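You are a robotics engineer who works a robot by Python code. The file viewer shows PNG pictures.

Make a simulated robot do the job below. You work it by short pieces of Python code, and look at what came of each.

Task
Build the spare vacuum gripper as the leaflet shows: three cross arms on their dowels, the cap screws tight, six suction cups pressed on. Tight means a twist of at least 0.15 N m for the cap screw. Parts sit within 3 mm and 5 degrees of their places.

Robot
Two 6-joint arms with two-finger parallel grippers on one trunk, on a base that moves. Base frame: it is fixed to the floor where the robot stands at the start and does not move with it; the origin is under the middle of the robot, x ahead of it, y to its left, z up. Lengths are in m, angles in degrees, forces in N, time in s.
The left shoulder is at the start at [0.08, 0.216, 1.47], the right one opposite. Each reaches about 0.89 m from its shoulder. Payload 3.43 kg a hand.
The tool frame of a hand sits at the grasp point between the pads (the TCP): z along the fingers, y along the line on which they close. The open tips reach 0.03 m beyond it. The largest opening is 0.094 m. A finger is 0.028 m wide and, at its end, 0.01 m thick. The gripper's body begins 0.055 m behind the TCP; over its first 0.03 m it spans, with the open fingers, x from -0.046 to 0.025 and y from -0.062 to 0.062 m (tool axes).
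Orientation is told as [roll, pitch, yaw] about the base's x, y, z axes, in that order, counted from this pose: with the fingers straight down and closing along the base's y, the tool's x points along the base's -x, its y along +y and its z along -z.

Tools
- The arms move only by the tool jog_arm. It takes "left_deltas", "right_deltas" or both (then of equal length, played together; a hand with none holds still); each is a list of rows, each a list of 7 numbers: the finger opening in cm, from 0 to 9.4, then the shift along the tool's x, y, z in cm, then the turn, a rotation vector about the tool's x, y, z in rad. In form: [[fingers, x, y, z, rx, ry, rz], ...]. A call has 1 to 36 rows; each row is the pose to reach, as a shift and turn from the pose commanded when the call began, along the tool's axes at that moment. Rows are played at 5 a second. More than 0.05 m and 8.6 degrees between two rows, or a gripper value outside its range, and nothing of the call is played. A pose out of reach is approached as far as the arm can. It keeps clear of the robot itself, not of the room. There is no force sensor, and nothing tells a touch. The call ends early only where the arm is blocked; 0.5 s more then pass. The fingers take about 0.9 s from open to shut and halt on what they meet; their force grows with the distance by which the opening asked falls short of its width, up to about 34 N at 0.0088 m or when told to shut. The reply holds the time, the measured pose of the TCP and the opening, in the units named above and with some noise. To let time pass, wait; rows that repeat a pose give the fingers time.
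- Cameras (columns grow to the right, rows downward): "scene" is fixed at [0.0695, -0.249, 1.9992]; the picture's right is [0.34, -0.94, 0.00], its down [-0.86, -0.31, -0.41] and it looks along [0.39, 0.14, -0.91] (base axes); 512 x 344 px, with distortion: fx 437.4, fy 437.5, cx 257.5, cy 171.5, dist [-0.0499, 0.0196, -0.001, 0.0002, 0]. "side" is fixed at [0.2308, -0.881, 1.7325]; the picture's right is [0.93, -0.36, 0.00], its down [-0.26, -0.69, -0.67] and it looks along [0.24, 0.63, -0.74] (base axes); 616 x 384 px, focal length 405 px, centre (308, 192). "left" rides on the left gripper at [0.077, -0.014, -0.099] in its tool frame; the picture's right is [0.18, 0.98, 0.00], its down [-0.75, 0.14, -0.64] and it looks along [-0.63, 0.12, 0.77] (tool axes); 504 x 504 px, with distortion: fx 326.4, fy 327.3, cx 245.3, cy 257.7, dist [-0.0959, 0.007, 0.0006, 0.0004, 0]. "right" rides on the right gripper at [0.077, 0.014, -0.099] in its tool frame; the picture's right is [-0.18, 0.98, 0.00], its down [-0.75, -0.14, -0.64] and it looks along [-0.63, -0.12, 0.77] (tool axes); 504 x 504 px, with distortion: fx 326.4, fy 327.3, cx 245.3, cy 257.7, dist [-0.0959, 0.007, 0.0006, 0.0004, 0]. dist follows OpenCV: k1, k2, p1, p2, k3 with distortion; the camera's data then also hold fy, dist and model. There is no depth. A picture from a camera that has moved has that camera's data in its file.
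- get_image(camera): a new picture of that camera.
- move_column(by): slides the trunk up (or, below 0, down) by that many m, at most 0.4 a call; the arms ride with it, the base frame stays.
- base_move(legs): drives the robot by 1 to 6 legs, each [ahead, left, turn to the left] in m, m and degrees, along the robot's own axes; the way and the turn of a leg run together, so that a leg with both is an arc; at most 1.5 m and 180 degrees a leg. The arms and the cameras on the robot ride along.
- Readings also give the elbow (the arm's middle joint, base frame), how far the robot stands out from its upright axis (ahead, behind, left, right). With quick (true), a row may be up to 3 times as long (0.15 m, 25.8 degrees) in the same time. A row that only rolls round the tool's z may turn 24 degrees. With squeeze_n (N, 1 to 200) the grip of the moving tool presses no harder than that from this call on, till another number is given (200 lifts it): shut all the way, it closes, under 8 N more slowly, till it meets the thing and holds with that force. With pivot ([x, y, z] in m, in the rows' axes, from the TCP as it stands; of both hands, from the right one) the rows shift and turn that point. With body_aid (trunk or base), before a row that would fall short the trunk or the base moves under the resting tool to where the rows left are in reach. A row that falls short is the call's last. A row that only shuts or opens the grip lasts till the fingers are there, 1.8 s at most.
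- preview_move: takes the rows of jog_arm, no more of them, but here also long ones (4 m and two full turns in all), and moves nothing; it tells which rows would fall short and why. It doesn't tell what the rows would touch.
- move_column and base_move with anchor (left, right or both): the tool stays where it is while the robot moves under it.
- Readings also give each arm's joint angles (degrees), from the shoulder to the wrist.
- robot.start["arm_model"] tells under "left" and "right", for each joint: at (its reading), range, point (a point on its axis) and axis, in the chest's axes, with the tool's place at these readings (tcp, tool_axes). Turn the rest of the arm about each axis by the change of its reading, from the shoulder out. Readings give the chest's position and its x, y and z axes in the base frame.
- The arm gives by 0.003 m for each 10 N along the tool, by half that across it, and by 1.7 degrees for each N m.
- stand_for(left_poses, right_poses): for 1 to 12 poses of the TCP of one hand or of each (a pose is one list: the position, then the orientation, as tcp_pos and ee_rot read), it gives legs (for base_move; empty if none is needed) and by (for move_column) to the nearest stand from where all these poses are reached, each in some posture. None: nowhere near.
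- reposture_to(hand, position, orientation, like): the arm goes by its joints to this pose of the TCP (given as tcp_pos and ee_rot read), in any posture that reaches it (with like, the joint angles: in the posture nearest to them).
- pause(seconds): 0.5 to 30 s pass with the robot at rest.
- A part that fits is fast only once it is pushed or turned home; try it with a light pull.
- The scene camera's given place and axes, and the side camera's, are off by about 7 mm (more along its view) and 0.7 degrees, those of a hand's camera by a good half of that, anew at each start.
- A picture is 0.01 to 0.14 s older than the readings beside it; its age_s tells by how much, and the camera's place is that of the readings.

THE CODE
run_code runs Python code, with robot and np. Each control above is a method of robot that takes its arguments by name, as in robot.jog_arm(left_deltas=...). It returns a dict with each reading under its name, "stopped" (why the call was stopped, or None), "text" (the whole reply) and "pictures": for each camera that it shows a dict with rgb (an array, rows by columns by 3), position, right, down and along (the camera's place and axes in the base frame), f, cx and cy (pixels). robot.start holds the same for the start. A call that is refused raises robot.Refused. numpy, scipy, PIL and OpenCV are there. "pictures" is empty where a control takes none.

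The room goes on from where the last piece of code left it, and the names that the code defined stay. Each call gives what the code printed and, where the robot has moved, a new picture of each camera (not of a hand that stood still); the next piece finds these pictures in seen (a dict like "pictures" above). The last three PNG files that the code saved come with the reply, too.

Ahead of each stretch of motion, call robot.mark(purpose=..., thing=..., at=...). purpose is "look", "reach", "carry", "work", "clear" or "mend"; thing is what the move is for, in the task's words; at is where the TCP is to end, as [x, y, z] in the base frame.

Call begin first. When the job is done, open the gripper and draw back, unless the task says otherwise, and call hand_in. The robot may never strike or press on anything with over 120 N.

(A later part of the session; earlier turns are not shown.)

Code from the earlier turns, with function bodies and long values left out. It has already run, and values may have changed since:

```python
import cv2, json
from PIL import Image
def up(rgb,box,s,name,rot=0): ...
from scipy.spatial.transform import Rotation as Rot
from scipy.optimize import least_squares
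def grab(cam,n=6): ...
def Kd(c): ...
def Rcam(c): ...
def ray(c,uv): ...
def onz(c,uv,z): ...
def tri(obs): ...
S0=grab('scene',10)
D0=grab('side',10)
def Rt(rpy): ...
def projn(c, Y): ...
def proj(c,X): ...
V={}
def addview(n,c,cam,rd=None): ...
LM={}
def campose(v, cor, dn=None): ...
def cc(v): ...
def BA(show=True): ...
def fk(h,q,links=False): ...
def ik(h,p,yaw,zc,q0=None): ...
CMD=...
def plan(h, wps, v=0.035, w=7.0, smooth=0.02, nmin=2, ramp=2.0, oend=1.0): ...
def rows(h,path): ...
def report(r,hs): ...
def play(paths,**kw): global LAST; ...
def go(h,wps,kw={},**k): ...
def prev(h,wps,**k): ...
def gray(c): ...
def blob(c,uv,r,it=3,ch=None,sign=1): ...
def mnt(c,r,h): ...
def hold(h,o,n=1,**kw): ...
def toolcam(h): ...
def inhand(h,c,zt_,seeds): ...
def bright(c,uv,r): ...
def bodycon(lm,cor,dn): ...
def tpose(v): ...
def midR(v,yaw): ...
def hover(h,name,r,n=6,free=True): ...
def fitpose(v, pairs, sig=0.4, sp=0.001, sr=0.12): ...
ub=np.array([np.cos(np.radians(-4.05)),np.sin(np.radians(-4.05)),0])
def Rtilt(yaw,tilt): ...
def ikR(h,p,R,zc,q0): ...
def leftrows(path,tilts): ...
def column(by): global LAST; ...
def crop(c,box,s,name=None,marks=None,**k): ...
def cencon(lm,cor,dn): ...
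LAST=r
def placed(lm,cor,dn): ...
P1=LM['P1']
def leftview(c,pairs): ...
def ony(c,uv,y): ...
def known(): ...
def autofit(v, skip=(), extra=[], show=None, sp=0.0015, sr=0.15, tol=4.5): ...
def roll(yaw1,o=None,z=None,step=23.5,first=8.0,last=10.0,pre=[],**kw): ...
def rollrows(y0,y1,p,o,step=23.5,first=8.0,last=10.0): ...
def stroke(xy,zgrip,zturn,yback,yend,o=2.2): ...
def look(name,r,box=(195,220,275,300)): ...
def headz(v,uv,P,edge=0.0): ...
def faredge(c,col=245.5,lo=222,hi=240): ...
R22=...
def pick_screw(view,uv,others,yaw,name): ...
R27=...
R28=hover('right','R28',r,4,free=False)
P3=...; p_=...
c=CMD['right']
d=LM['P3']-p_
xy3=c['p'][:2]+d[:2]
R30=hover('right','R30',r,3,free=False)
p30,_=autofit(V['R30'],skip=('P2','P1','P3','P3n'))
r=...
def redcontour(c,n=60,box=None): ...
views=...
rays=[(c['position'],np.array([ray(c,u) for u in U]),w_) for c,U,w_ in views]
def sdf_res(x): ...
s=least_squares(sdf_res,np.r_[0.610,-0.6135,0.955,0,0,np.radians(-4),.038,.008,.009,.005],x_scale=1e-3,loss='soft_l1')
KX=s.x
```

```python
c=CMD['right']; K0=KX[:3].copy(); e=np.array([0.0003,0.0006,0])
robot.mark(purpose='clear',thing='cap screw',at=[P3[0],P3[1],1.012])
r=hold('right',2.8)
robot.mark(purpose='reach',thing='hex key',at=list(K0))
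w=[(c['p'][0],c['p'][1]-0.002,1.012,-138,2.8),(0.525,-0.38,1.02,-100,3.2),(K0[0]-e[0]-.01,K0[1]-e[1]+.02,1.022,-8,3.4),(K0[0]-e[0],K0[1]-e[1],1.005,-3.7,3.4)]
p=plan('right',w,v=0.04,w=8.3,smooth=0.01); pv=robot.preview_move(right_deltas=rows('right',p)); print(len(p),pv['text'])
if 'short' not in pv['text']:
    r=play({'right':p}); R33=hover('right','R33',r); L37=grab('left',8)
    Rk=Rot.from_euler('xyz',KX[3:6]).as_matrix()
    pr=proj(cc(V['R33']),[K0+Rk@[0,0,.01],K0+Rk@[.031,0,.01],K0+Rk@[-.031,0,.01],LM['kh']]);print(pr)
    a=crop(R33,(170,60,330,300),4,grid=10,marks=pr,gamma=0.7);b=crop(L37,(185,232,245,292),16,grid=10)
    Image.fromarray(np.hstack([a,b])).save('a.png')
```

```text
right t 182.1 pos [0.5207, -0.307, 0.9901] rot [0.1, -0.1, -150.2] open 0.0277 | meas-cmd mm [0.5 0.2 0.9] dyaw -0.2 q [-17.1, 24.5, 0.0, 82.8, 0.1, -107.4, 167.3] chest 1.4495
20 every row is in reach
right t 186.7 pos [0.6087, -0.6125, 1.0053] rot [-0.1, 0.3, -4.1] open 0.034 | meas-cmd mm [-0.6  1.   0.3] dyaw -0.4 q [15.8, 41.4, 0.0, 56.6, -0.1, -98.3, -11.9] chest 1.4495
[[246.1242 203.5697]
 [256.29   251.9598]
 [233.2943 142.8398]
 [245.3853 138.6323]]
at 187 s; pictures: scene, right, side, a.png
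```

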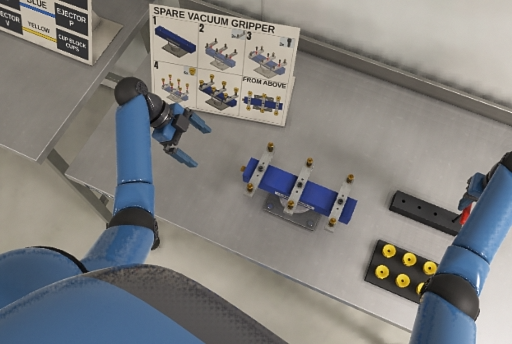

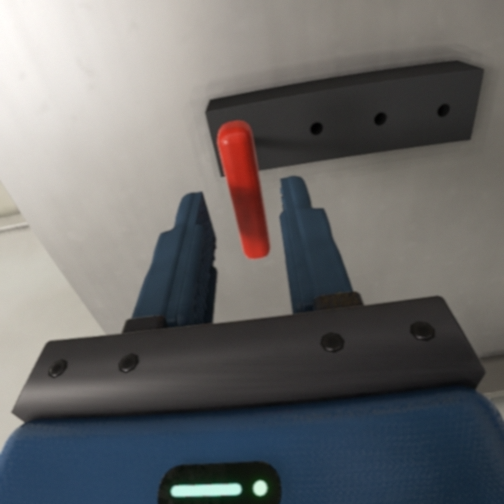

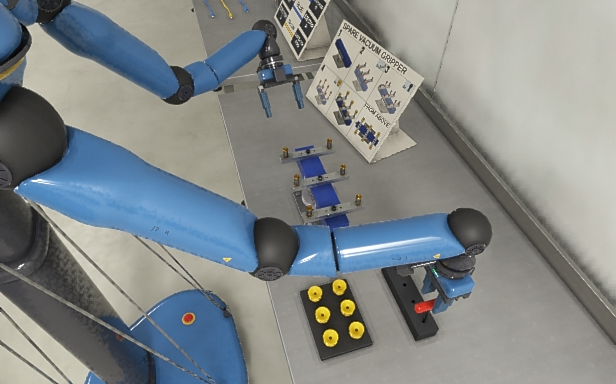

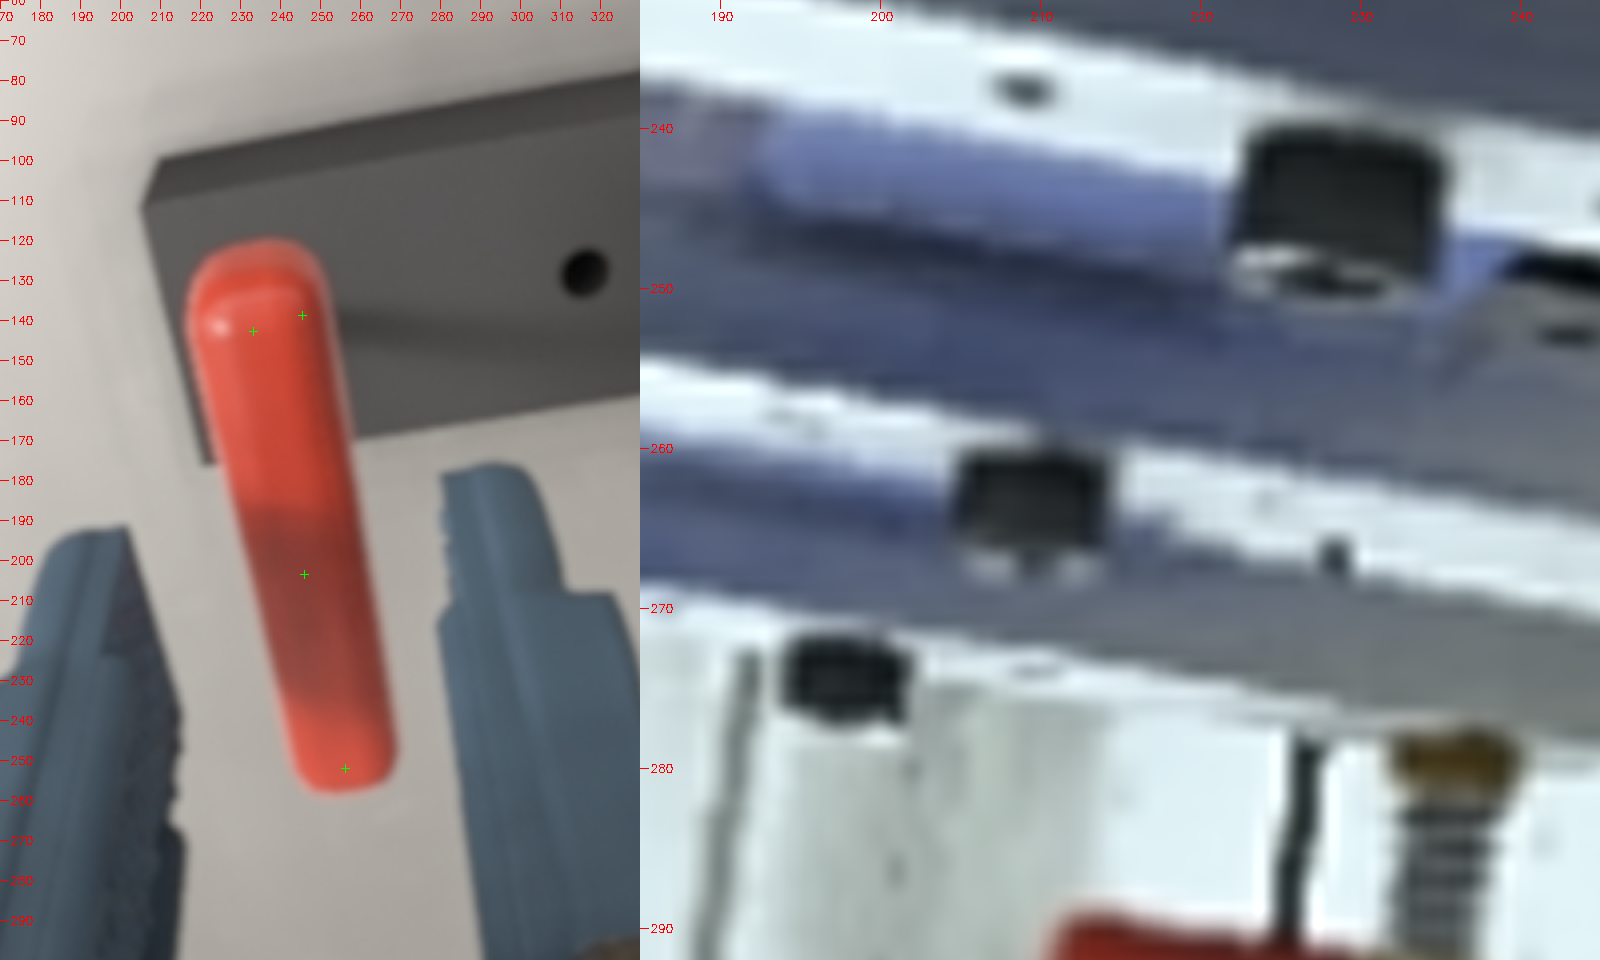

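```python
hs=[(LM[k]-[0,0,.008],blob(R33,uv,10)[0]) for k,uv in (('s3',(316,128)),('s2',(379.5,118.5)),('s1',(443,109.5)))]
p_,R_=fitpose(V['R33'],hs,sp=0.0007,sr=.1); print(p_,p_-CMD['right']['p'])
def keyfit(c,x0,free=(0,1,2,5),U=None):
    global rays
    U=redcontour(c) if U is None else U
    rays=[(c['position'],np.array([ray(c,u) for u in U]),1.)]
    def f(y):
        x=x0.copy();x[list(free)]=y;return sdf_res(x)
    s=least_squares(f,x0[list(free)],x_scale=1e-3,loss='soft_l1');x=x0.copy();x[list(free)]=s.x;print('rms',np.std(s.fun).round(2),np.mean(s.fun).round(2));return x
kx=keyfit(cc(V['R33']),KX,(0,1,5));print(kx[:3],np.degrees(kx[3:6]),'in tool',R_.T@(kx[:3]-p_))
tc=toolcam('right')
for zh in (0.01,0,-0.01,-0.02,-0.03):
    out=[]
    for L_ in (0.10,0.11):
        tip=np.array([0,0,zh+L_]);d=tip-tc['position'];T=np.linspace(0,1,400)[:,None];Pq=tc['position']+d*T-[0,0,zh]
        q=np.abs(Pq)-(KX[6:9]-KX[9]);sd=np.linalg.norm(np.maximum(q,0),axis=1)+np.minimum(q.max(1),0)-KX[9];i=sd.argmin();out.append(round(sd[i]/T[i,0]*1000,1))
    print(zh,'clear at tip, mm',out)
```

```text
fit dn [-1.06 -0.03 -0.34] [-0.02  0.04  0.05] res px [-0.   0.1 -0.  -0.1 -0.  -0.2]
[ 0.6079 -0.6131  1.0048] [-0.0014  0.0005 -0.0002]
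rms 0.82 -0.4
[ 0.6092 -0.6134  0.9564] [ 0.2144  0.3093 -4.0849] in tool [-0.0015 -0.0002  0.0484]
0.01 clear at tip, mm [np.float64(1.4), np.float64(4.5)]
0 clear at tip, mm [np.float64(4.1), np.float64(7.7)]
-0.01 clear at tip, mm [np.float64(7.4), np.float64(11.4)]
-0.02 clear at tip, mm [np.float64(11.5), np.float64(15.9)]
-0.03 clear at tip, mm [np.float64(16.4), np.float64(21.3)]
at 187 s; pictures: none, as the robot has not moved
```

```python
c=CMD['right'];e=p_-c['p'];t=np.r_[kx[:2],0.9444]-e+[0.0,0,0];print(t)
r=go('right',[(t[0],t[1],0.985,-3.8,3.2),(t[0],t[1],t[2],-3.8,3.0)],v=0.022,smooth=0.005)
R34=hover('right','R34',r,3)
r=hold('right',0.0)
R35=hover('right','R35',r,4,free=False)
KT=np.r_[0,0,-0.012,np.pi,0,0,KX[6:]]
KPICK=CMD['right']['p'].copy()
if 0.013<r['right_opening']<0.017:
    robot.mark(purpose='carry',thing='hex key',at=[0.536,-0.087,1.06])
    r=column(0.055)
    R36=hover('right','R36',r); D5=grab('side',8); S5=grab('scene',6)
    a=crop(R35,(170,100,330,320),4,grid=10,gamma=0.7);b=crop(R36,(170,100,330,320),4,grid=10,gamma=0.7,marks=proj(tc,[[0,0,.09],[0,0,.1],[0,0,.11]]))
    Image.fromarray(np.hstack([a,b])).save('a.png'); crop(D5,(400,260,460,340),12,'b.png',gamma=.7)
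```

```text
[ 0.6106 -0.6139  0.9446]
right t 188.1 pos [0.6099, -0.6137, 0.9432] rot [0.1, -0.1, -4.1] open 0.031 | meas-cmd mm [-0.7  0.2 -1.4] dyaw -0.3 q [15.9, 42.9, 0.0, 43.0, 0.2, -85.8, -12.0] chest 1.4495
right t 188.9 pos [0.6103, -0.6144, 0.9444] rot [0.1, -0.1, -4.1] open 0.0195 | meas-cmd mm [-0.3 -0.5 -0.2] dyaw -0.3 q [15.9, 42.9, 0.0, 43.0, 0.1, -85.8, -12.0] chest 1.4495
at 189 s; pictures: scene, right, side
```

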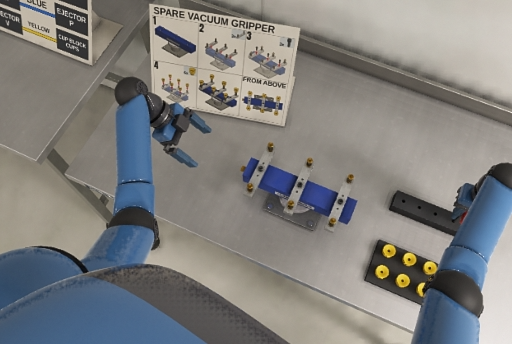

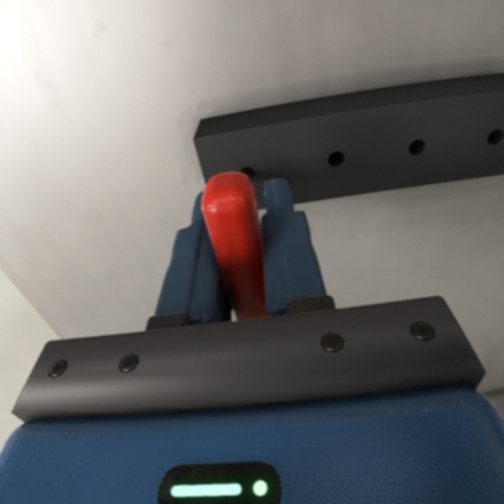

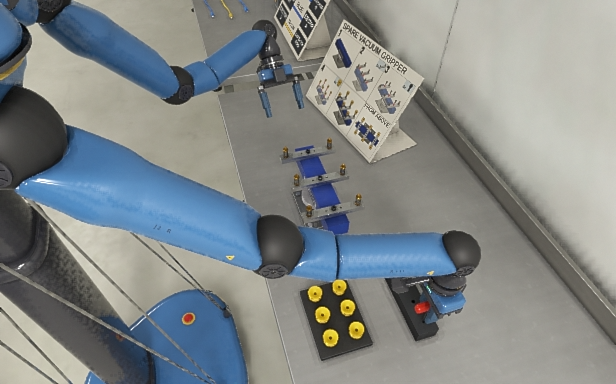

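```python
a=crop(R34,(180,150,310,330),6,grid=10,gamma=0.6);b=crop(R35,(180,150,310,330),6,grid=10,gamma=0.6)
Image.fromarray(np.hstack([a,b])).save('a.png')
for c_ in (R34,R35):
    t_=dict(tc);t_['f64']=c_['f64'];U=redcontour(t_,90);U=U[(U[:,1]<300)]
    kt=keyfit(t_,KT,(0,1,2,5),U[(U[:,1]<215)] if c_ is R35 else U);print(kt[:3]*1000,np.degrees(kt[3:6]))
```

```text
rms 1.18 -0.15
[ -0.4096   0.1541 -11.0274] [180.       0.       0.6316]
rms 0.38 0.0
[  1.2128  -1.9022 -13.3038] [180.       0.       4.5141]
at 189 s; pictures: a.png
```

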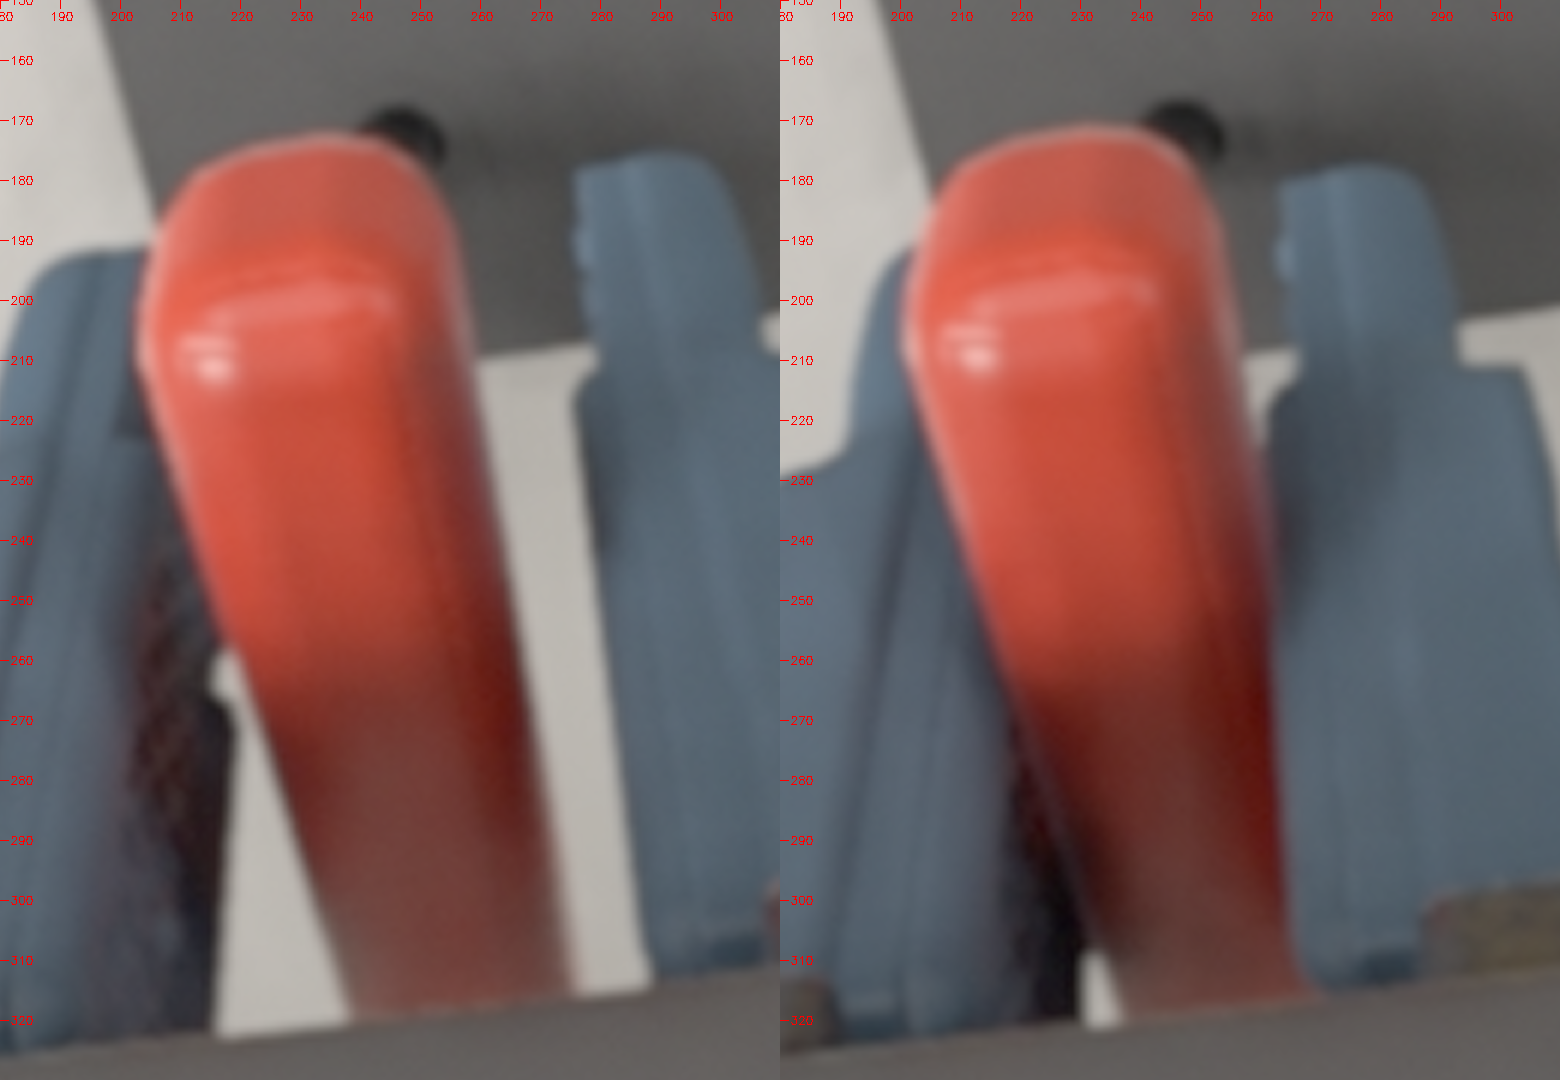

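```python
robot.mark(purpose='carry',thing='hex key',at=[0.536,-0.087,1.06])
r=column(0.055)
R36=hover('right','R36',r); D5=grab('side',8); S5=grab('scene',6); L38=grab('left',8)
a=crop(R36,(190,120,310,240),8,grid=10,gamma=0.6,marks=proj(tc,[[0,0,.09],[0,0,.1],[0,0,.11]]))
b=crop(D5,(400,260,460,340),12,gamma=.7)
Image.fromarray(np.hstack([a,b])).save('a.png')
crop(L38,(140,150,320,300),7,'b.png')
```

```text
dz 0.05400000000000005
left t 190.2 pos [0.5249, 0.0919, 1.0642] rot [-0.1, -37.9, -86.0] open 0.0934 | meas-cmd mm [-0.1  1.4 -0.1] dyaw 0.0 q [27.0, 29.1, 0.0, 71.5, 37.8, -112.5, -101.9] chest 1.5035
right t 190.2 pos [0.6114, -0.6135, 0.9981] rot [0.1, 0.0, -4.1] open 0.0195 | meas-cmd mm [ 0.8  0.4 -1.5] dyaw -0.3 q [15.9, 42.7, 0.0, 43.2, 0.1, -85.9, -12.0] chest 1.5035
at 190 s; pictures: scene, right, left, side, a.png, b.png
```

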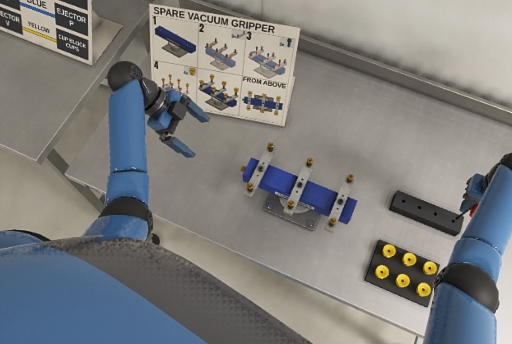

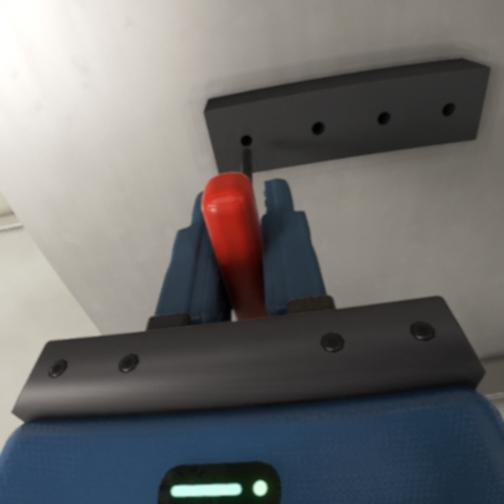

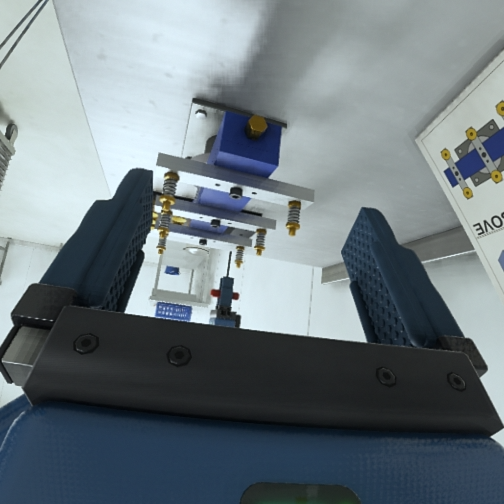

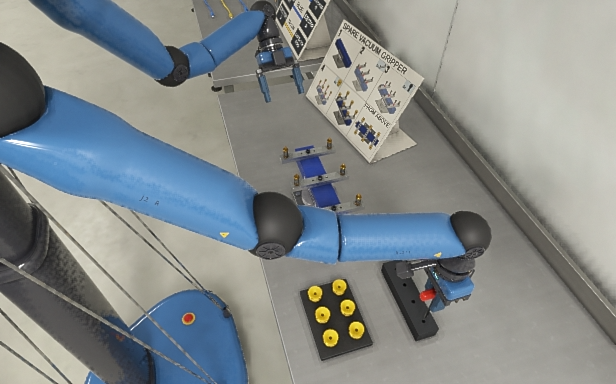

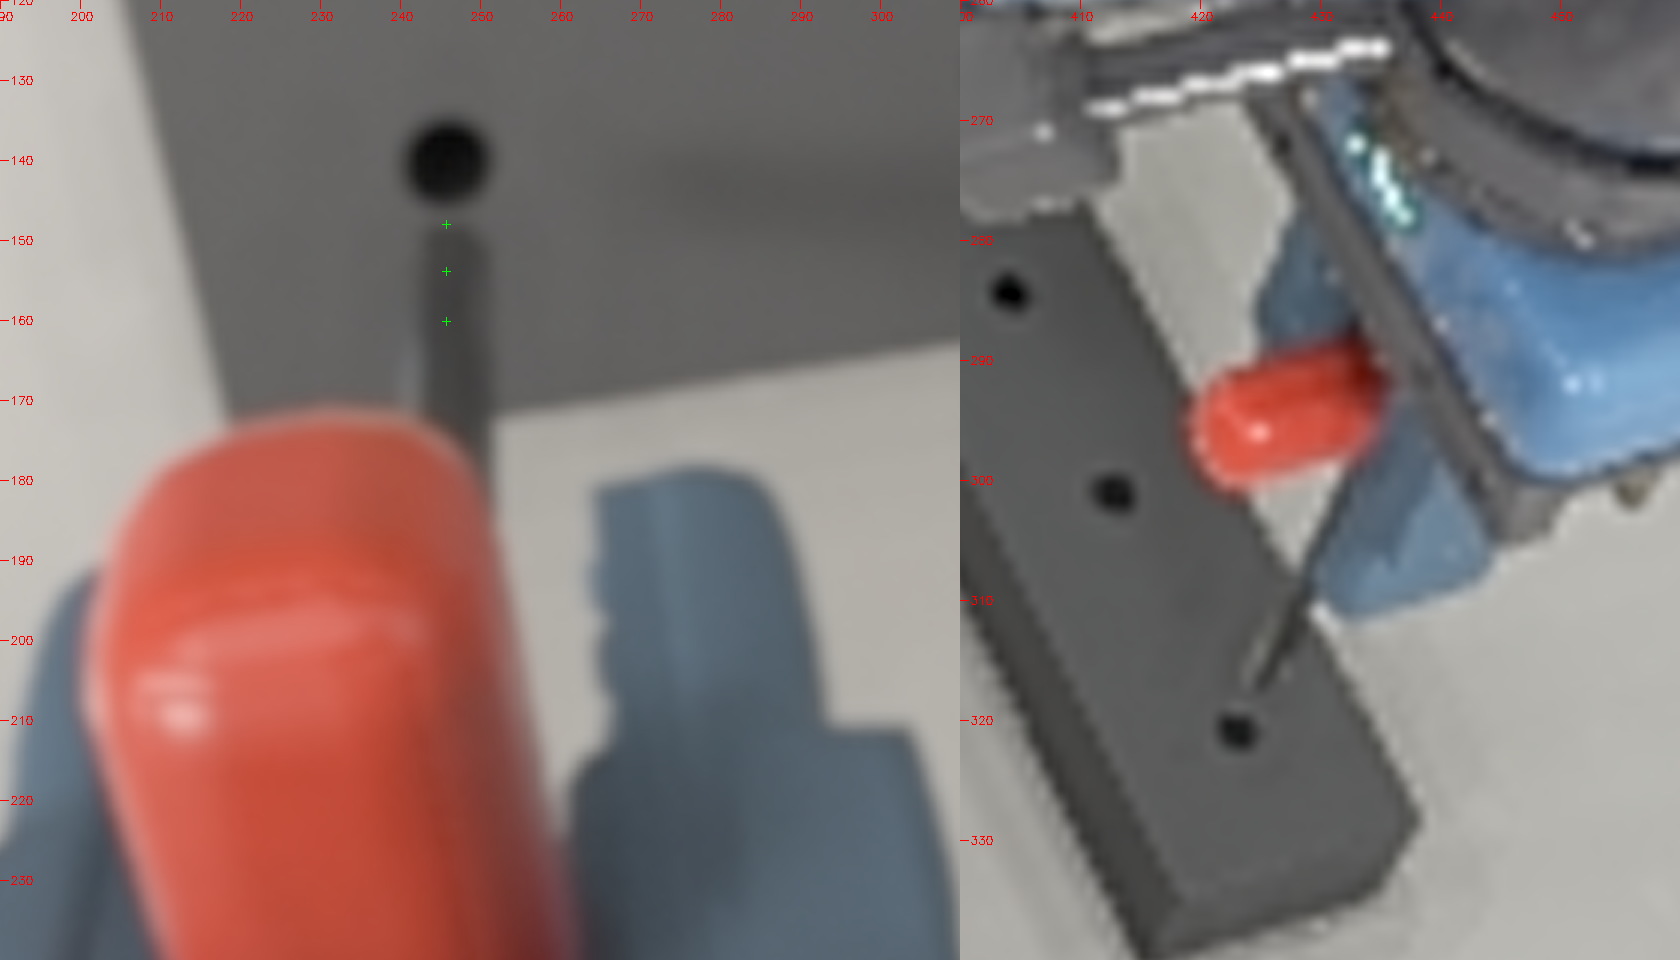

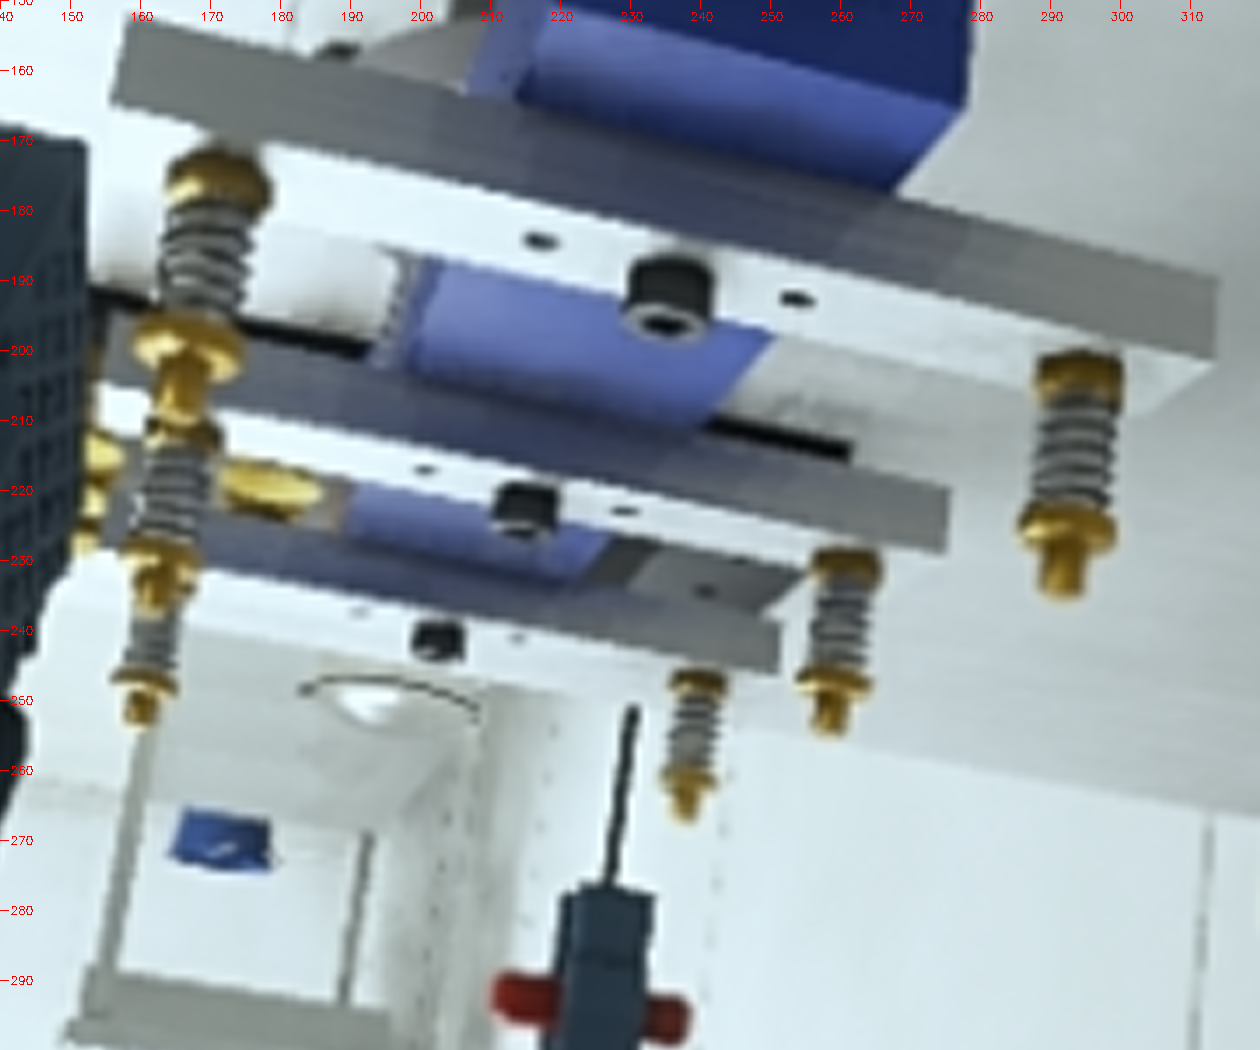

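```python
c=CMD['right'];x0,y0=c['p'][:2]; e=np.array([0.002,0.0005,-0.001])
w=[(x0,y0+0.003,1.03,-2,0),(0.575,-0.47,1.078,25,0),(0.55,-0.34,1.08,50,0),(0.545,-0.15,1.08,88,0),(P1[0]-e[0],P1[1]-e[1],1.074,95.3,0)]
p=plan('right',w,v=0.04,w=8.2,smooth=0.015); pv=robot.preview_move(right_deltas=rows('right',p)); print(len(p),pv['text'])
if 'short' not in pv['text']:
    r=play({'right':p}); R37=hover('right','R37',r,8); L39=grab('left',8)
    V['R37']['open']=0.02
    pr=proj(cc(V['R37']),[LM['P1']+[0,0,.008],LM['P1']+ub*.019,LM['P1']-ub*.019]);print(pr)
    a=crop(R37,(200,115,290,185),11,grid=10,marks=pr,gamma=0.6);b=crop(L39,(205,175,265,235),770/60,grid=10)
    Image.fromarray(np.hstack([a,b[:770]])).save('a.png')
```

```text
17 every row is in reach
right t 194.0 pos [0.5349, -0.0866, 1.0746] rot [0.2, -0.1, 95.2] open 0.0195 | meas-cmd mm [0.6 0.8 0.6] dyaw -0.1 q [-36.7, 47.4, 0.0, 48.2, 0.1, -95.6, -58.4] chest 1.5036
[[243.3935 148.8289]
 [215.6417 145.0944]
 [271.3308 143.9595]]
at 194 s; pictures: scene, right, side, a.png
```

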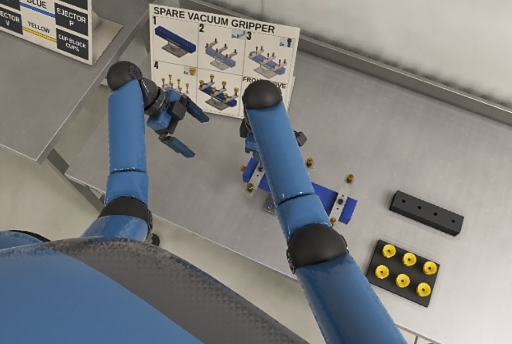

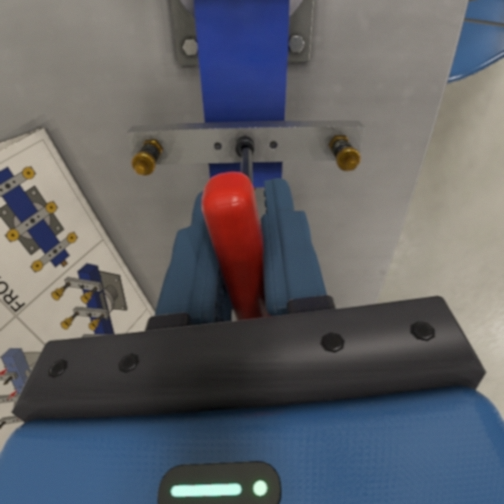

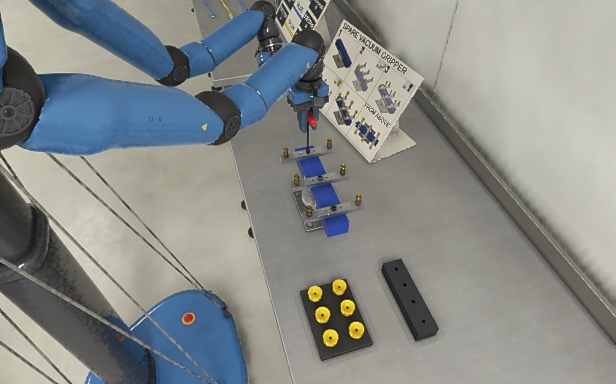

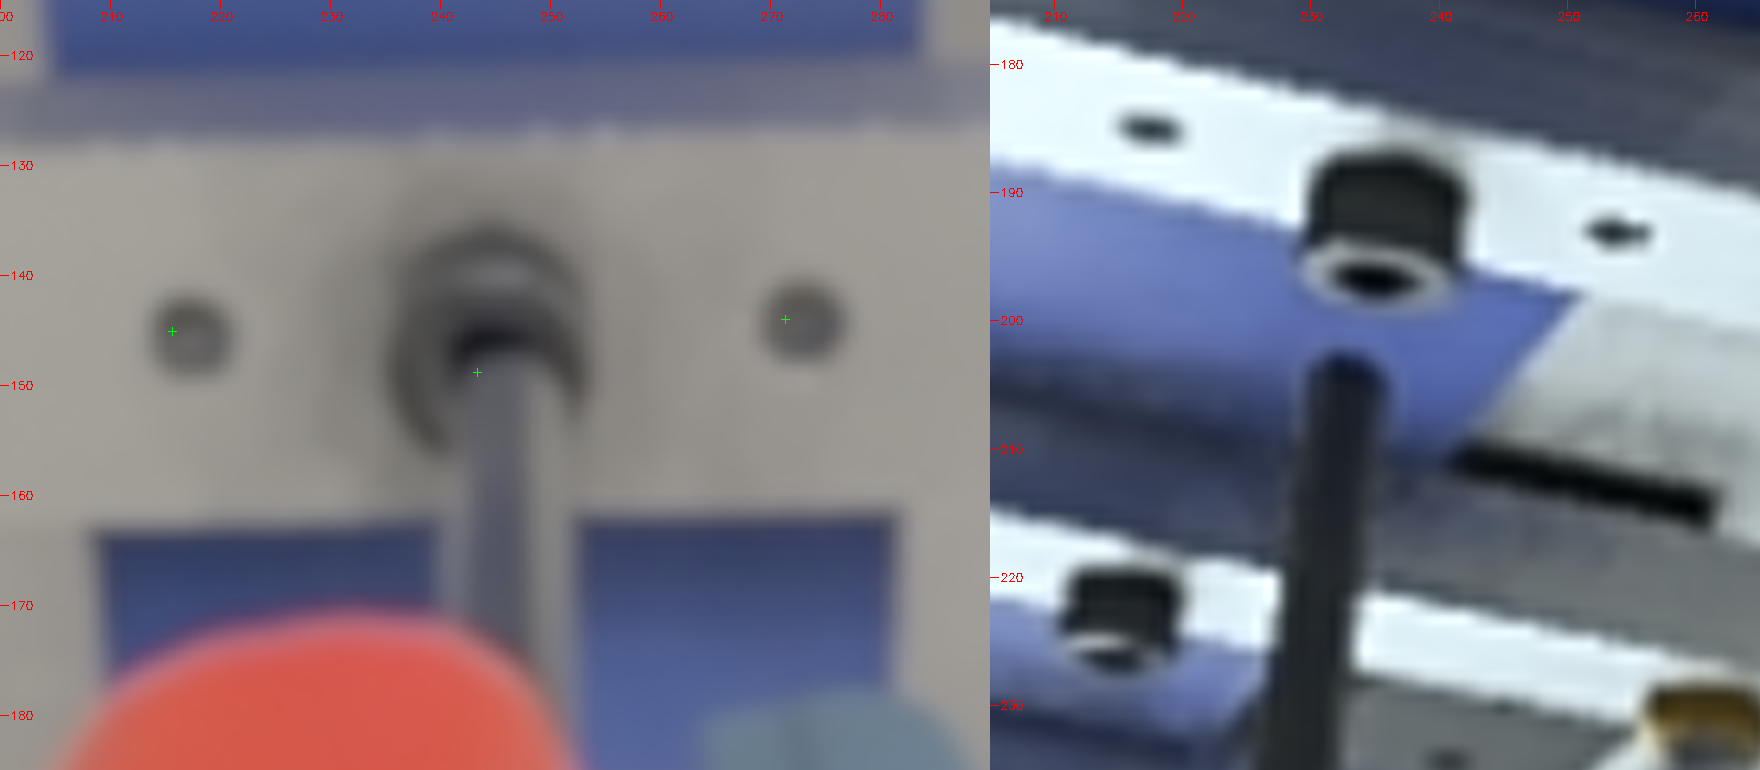

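```python
def leftview(c,pairs):
    v=dict(c=c,cam='left',p=V['L21']['p'].copy(),R=V['L21']['R'].copy())
    v['p']=v['p']+[0,0,LAST['chest position'][2]-1.4489]+LSH
    fitpose(v,pairs,sp=0.002,sr=0.2); return cc(v)
LSH=np.zeros(3)
Kn=known()
cl=leftview(L39,[(Kn['P1n'],blob(L39,(217.5,185),4)[0]),(Kn['P1f'],blob(L39,(253.7,193.1),4)[0]),(Kn['P2f'],blob(L39,(229.3,223.4),3)[0]),(Kn['P2n'],blob(L39,(200.7,217.6),3)[0]),(LM['T1f'],(291.5,234.8)),(LM['T2f'],(258.3,254.3))][:2]+[(LM['P2']+[0,0,.008],(214.7,226.0))])
print('socket 1',ony(cl,(235.2,196.7),P1[1])-P1)
p_,R_=fitpose(V['R37'],[(Kn['P1f'],blob(R37,(217.3,145.7),7)[0]),(Kn['P1n'],blob(R37,(273,144.4),7)[0])],sp=0.0008,sr=.12)
cr=cc(V['R37']);print(p_,p_-CMD['right']['p'],proj(cr,P1+[0,0,.008]))
tip,res_=tri([(cl,(233.0,203.5)),(cr,(245.7,151))]);print('tip',tip,res_,'tool',R_.T@(tip-p_),'vs socket',(tip-P1)*1000)
for uv in [(231,220),(229,233)]: print(ony(cl,uv,tip[1]))
```

```text
fit dn [ 1.11  1.32 -0.4 ] [-0.02 -0.03  0.03] res px [-0.1 -0.2  0.2  0.  -0.   0.2]
socket 1 [-0.0001 -0.      0.0087]
fit dn [ 1.04 -0.33 -0.03] [-0.01 -0.04 -0.01] res px [-0.1 -0.1 -0.   0.1]
[ 0.5356 -0.0873  1.0743] [0.0013 0.0001 0.0003] [[244.6232 148.9822]]
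tip [ 0.5353 -0.0885  0.9724] [array([0.1, 0. ]), array([ 0.2, -0. ])] tool [0.0011 0.0003 0.1019] vs socket [-1.0046 -1.5566 15.6181]
[ 0.5354 -0.0885  0.9896]
[ 0.5351 -0.0885  1.003 ]
at 194 s; pictures: none, as the robot has not moved
```

```python
KOFF=np.array([0.0011,0.0003,0.1019])
c=CMD['right'];xyk=c['p'][:2]+(P1-tip)[:2]
r=play({'right':[np.r_[xyk,z,95.3,0] for z in (1.072,1.0695,1.067,1.0652,1.064)]})
def keylook(name,r,box):
    R_=hover('right',name,r,6,free=False); L_=grab('left',8)
    a=crop(R_,(200,115,290,195),10,grid=10,gamma=.6);b=crop(L_,box,800/(box[3]-box[1]),grid=10)
    Image.fromarray(np.hstack([a,b[:800]])).save('a.png'); return R_,L_
R38,L40=keylook('R38',r,(205,175,265,235))
```

```text
right t 195.2 pos [0.5366, -0.0865, 1.0661] rot [0.1, 0.2, 95.0] open 0.0195 | meas-cmd mm [ 1.3 -0.7  2.1] dyaw -0.3 q [-36.8, 48.3, 0.0, 44.8, -0.1, -93.4, -58.3] chest 1.5038
at 195 s; pictures: scene, right, side, a.png
```

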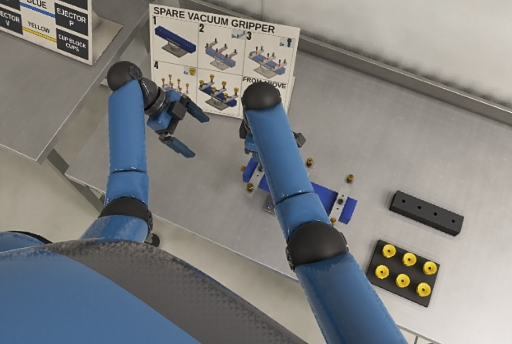

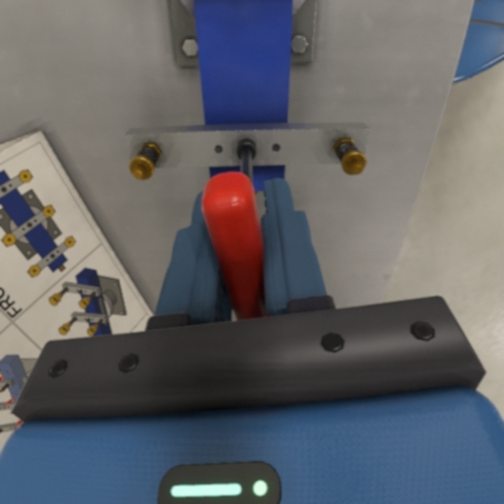

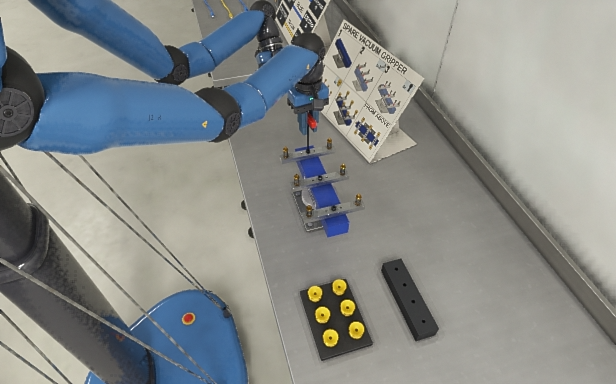

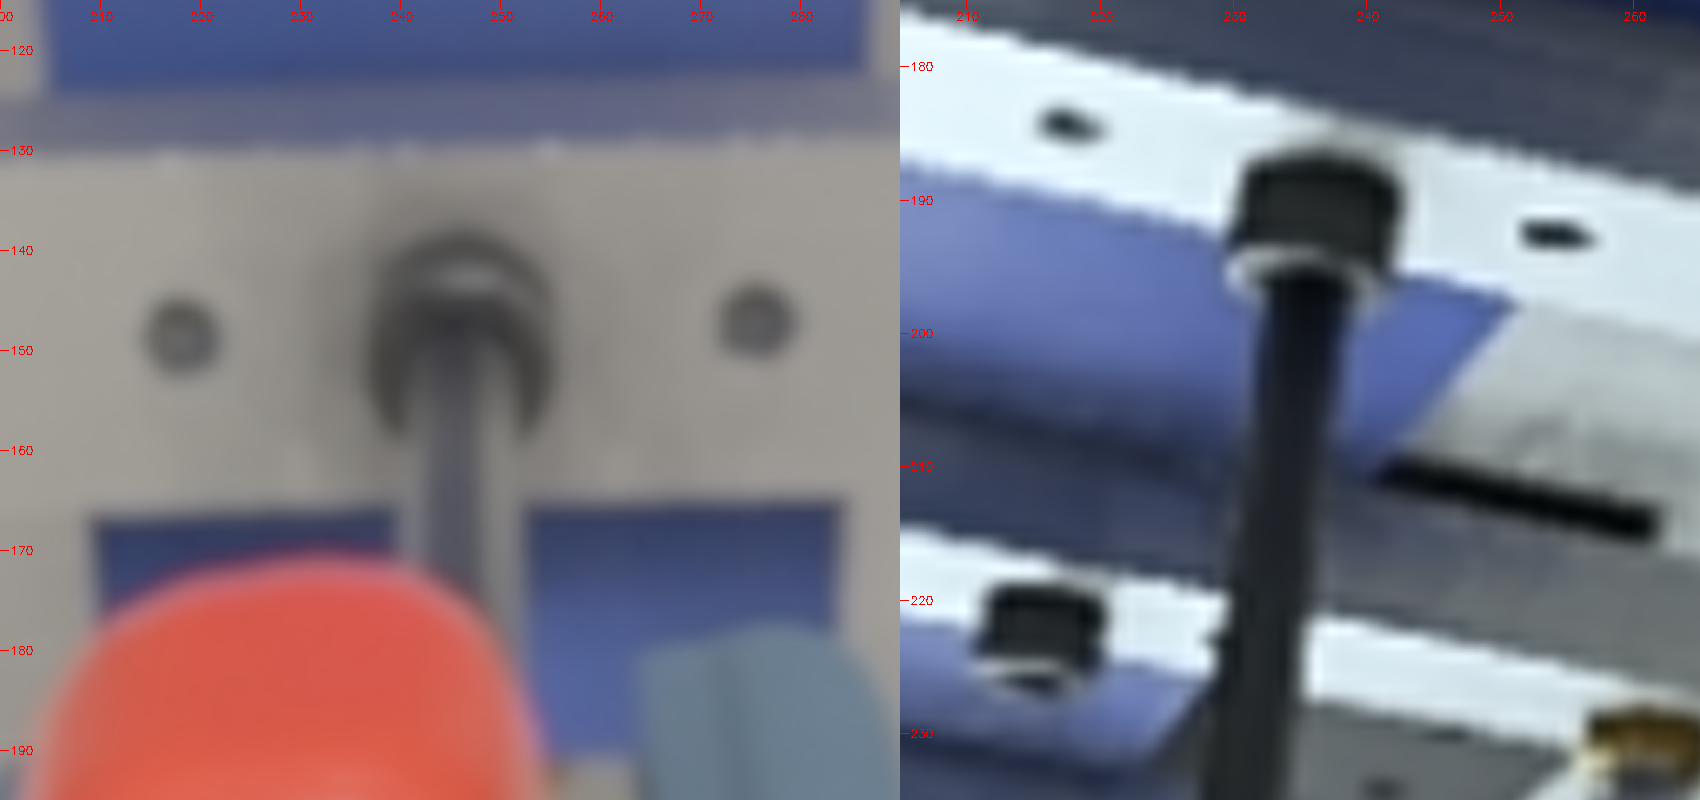

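```python
def keypath(axis,yaws,z):
    return [np.r_[axis-(Rt([0,0,y_])@KOFF)[:2],z,y_,0] for y_ in yaws]
def keyaxis(): 
    c=CMD['right']; return c['p'][:2]+(c['R']@KOFF)[:2]
AX=keyaxis()
robot.mark(purpose='work',thing='cap screw',at=[P1[0],P1[1],1.063])
LOG=[]
def keyturn(z,nmax,step=12,thr=0.0203,**kw):
    for i in range(nmax):
        y_=CMD['right']['yaw']
        r=play({'right':keypath(AX,[y_-step/2,y_-step],z)},**kw); LOG.append(r)
        if r['stopped'] or r['right_opening']>thr: break
    return r
r=keyturn(1.0628,3,squeeze_n=22)
R39,L41=keylook('R39',r,(205,175,265,235))
```

```text
right t 196.1 pos [0.5365, -0.0869, 1.0659] rot [0.1, -0.1, 83.0] open 0.0196 | meas-cmd mm [ 1.  -1.   3.1] dyaw -0.3 q [-36.7, 48.1, 0.0, 45.2, 0.1, -93.4, -46.3] chest 1.5038
right t 197.0 pos [0.5365, -0.086, 1.0616] rot [0.1, 0.2, 71.0] open 0.0196 | meas-cmd mm [ 0.7  0.  -1.2] dyaw -0.3 q [-36.8, 48.2, 0.0, 44.6, 0.0, -93.0, -34.3] chest 1.5049
right t 197.9 pos [0.5365, -0.0863, 1.0619] rot [0.0, 0.2, 59.1] open 0.0196 | meas-cmd mm [ 0.6 -0.1 -0.9] dyaw -0.2 q [-36.7, 48.1, 0.0, 44.8, 0.0, -92.9, -22.4] chest 1.5037
at 198 s; pictures: scene, right, side, a.png
```

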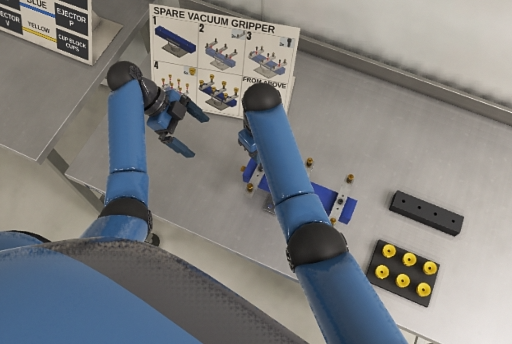

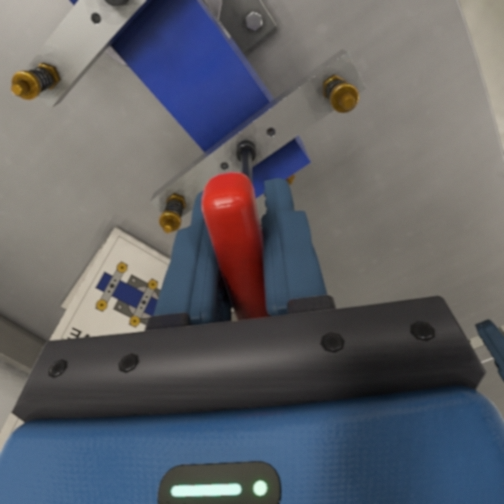

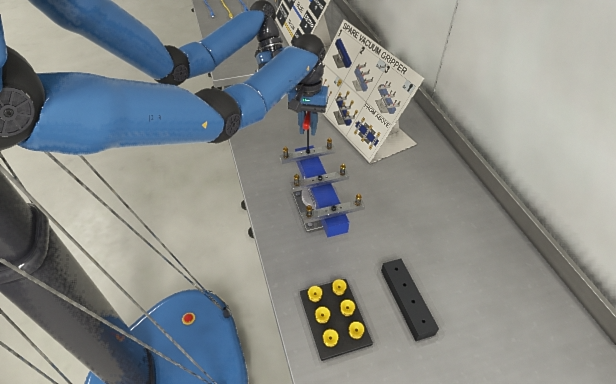

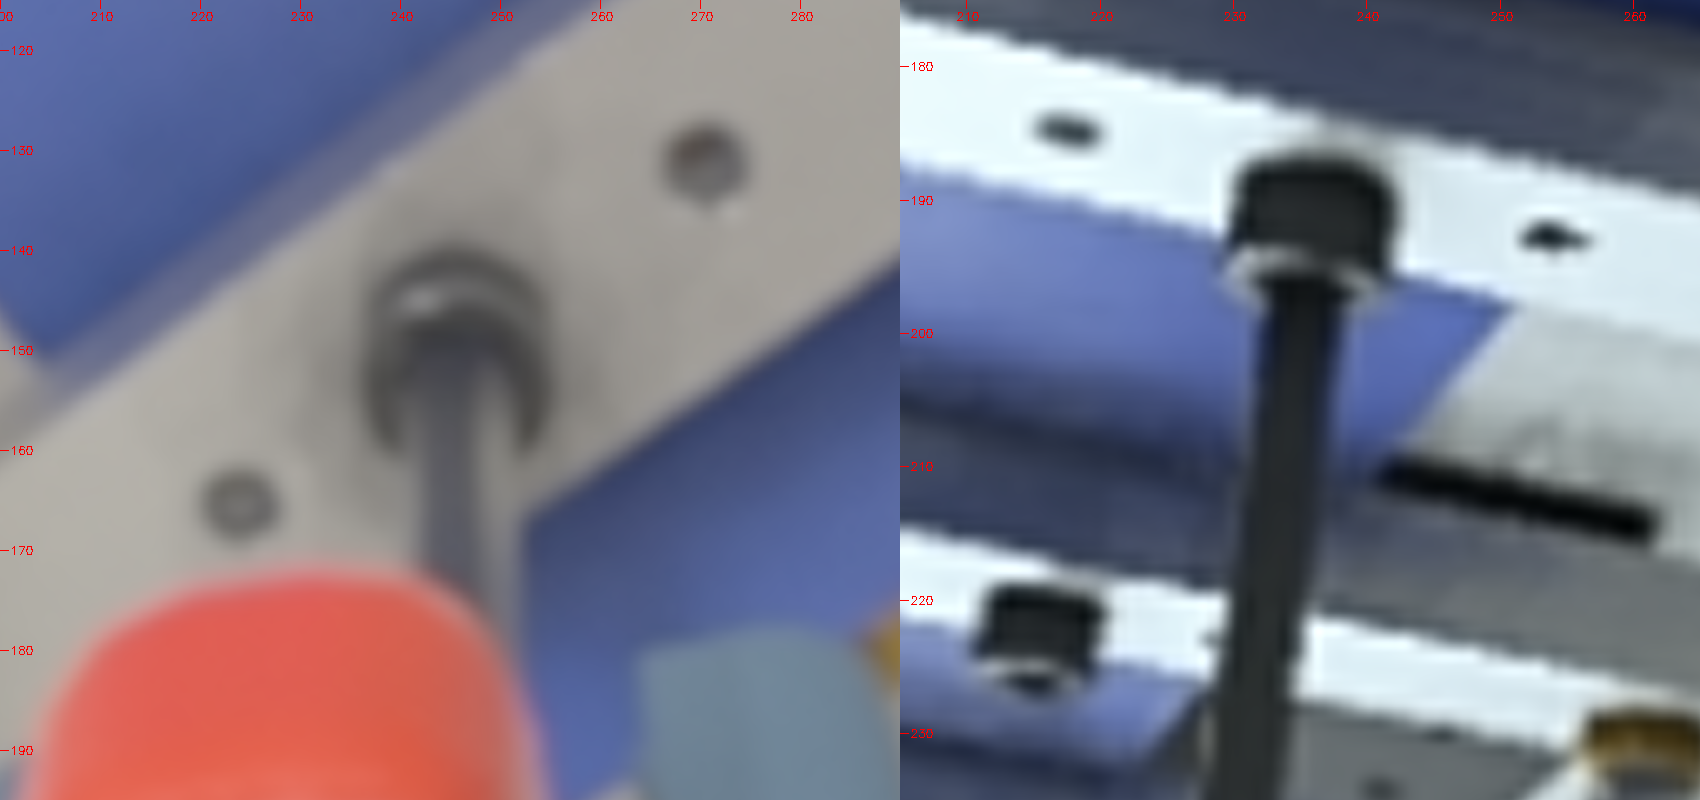

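```python
r=keyturn(1.0622,10)
R40,L42=keylook('R40',r,(205,175,265,235))
```

```text
right t 199.0 pos [0.5365, -0.0854, 1.0625] rot [0.3, 0.1, 47.1] open 0.0196 | meas-cmd mm [0.4 1.  0.3] dyaw -0.2 q [-36.6, 48.3, 0.0, 44.3, 0.3, -92.8, -10.6] chest 1.5037
right t 199.8 pos [0.5362, -0.0855, 1.0624] rot [0.2, 0.0, 35.2] open 0.0196 | meas-cmd mm [0.  1.1 0.2] dyaw -0.1 q [-36.6, 47.9, 0.0, 45.1, 0.2, -92.9, 1.4] chest 1.5037
right t 200.5 pos [0.5363, -0.0855, 1.0624] rot [0.1, 0.0, 23.0] open 0.0196 | meas-cmd mm [0.1 1.3 0.2] dyaw -0.3 q [-36.6, 48.1, 0.0, 44.8, 0.1, -92.9, 13.7] chest 1.5037
right t 201.3 pos [0.5362, -0.0855, 1.0623] rot [0.0, 0.0, 11.0] open 0.0196 | meas-cmd mm [-0.1  1.6  0.1] dyaw -0.3 q [-36.6, 48.1, 0.0, 44.7, 0.0, -92.8, 25.6] chest 1.5037
right t 202.1 pos [0.5363, -0.0855, 1.0622] rot [-0.1, 0.0, -0.9] open 0.0196 | meas-cmd mm [0.1 1.8 0. ] dyaw -0.2 q [-36.7, 48.2, 0.0, 44.5, 0.0, -92.8, 37.5] chest 1.5037
right t 202.9 pos [0.5367, -0.0864, 1.0633] rot [0.2, 0.2, -13.0] open 0.0196 | meas-cmd mm [0.6 1.1 1.1] dyaw -0.3 q [-36.5, 47.9, 0.0, 45.1, 0.3, -92.9, 49.5] chest 1.5037
right t 203.6 pos [0.5369, -0.0863, 1.0632] rot [0.0, 0.3, -24.8] open 0.0196 | meas-cmd mm [0.9 1.4 1. ] dyaw -0.1 q [-36.5, 48.1, 0.0, 44.7, 0.3, -92.9, 61.3] chest 1.5037
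right t 204.3 pos [0.5366, -0.0862, 1.0632] rot [0.0, 0.1, -36.9] open 0.0196 | meas-cmd mm [0.8 1.7 1. ] dyaw -0.2 q [-36.6, 48.0, 0.0, 44.7, 0.1, -92.8, 73.4] chest 1.5037
right t 205.0 pos [0.5367, -0.0862, 1.0632] rot [-0.3, 0.1, -48.7] open 0.0196 | meas-cmd mm [1.1 1.8 1. ] dyaw 0.0 q [-36.6, 48.2, 0.0, 44.5, 0.0, -92.8, 85.3] chest 1.5037
right t 206.1 pos [0.5366, -0.0862, 1.0632] rot [-0.2, 0.1, -60.9] open 0.0196 | meas-cmd mm [1.2 1.9 1. ] dyaw -0.2 q [-36.6, 48.0, 0.0, 44.8, 0.0, -93.0, 97.4] chest 1.5037
at 206 s; pictures: scene, right, side, a.png
```

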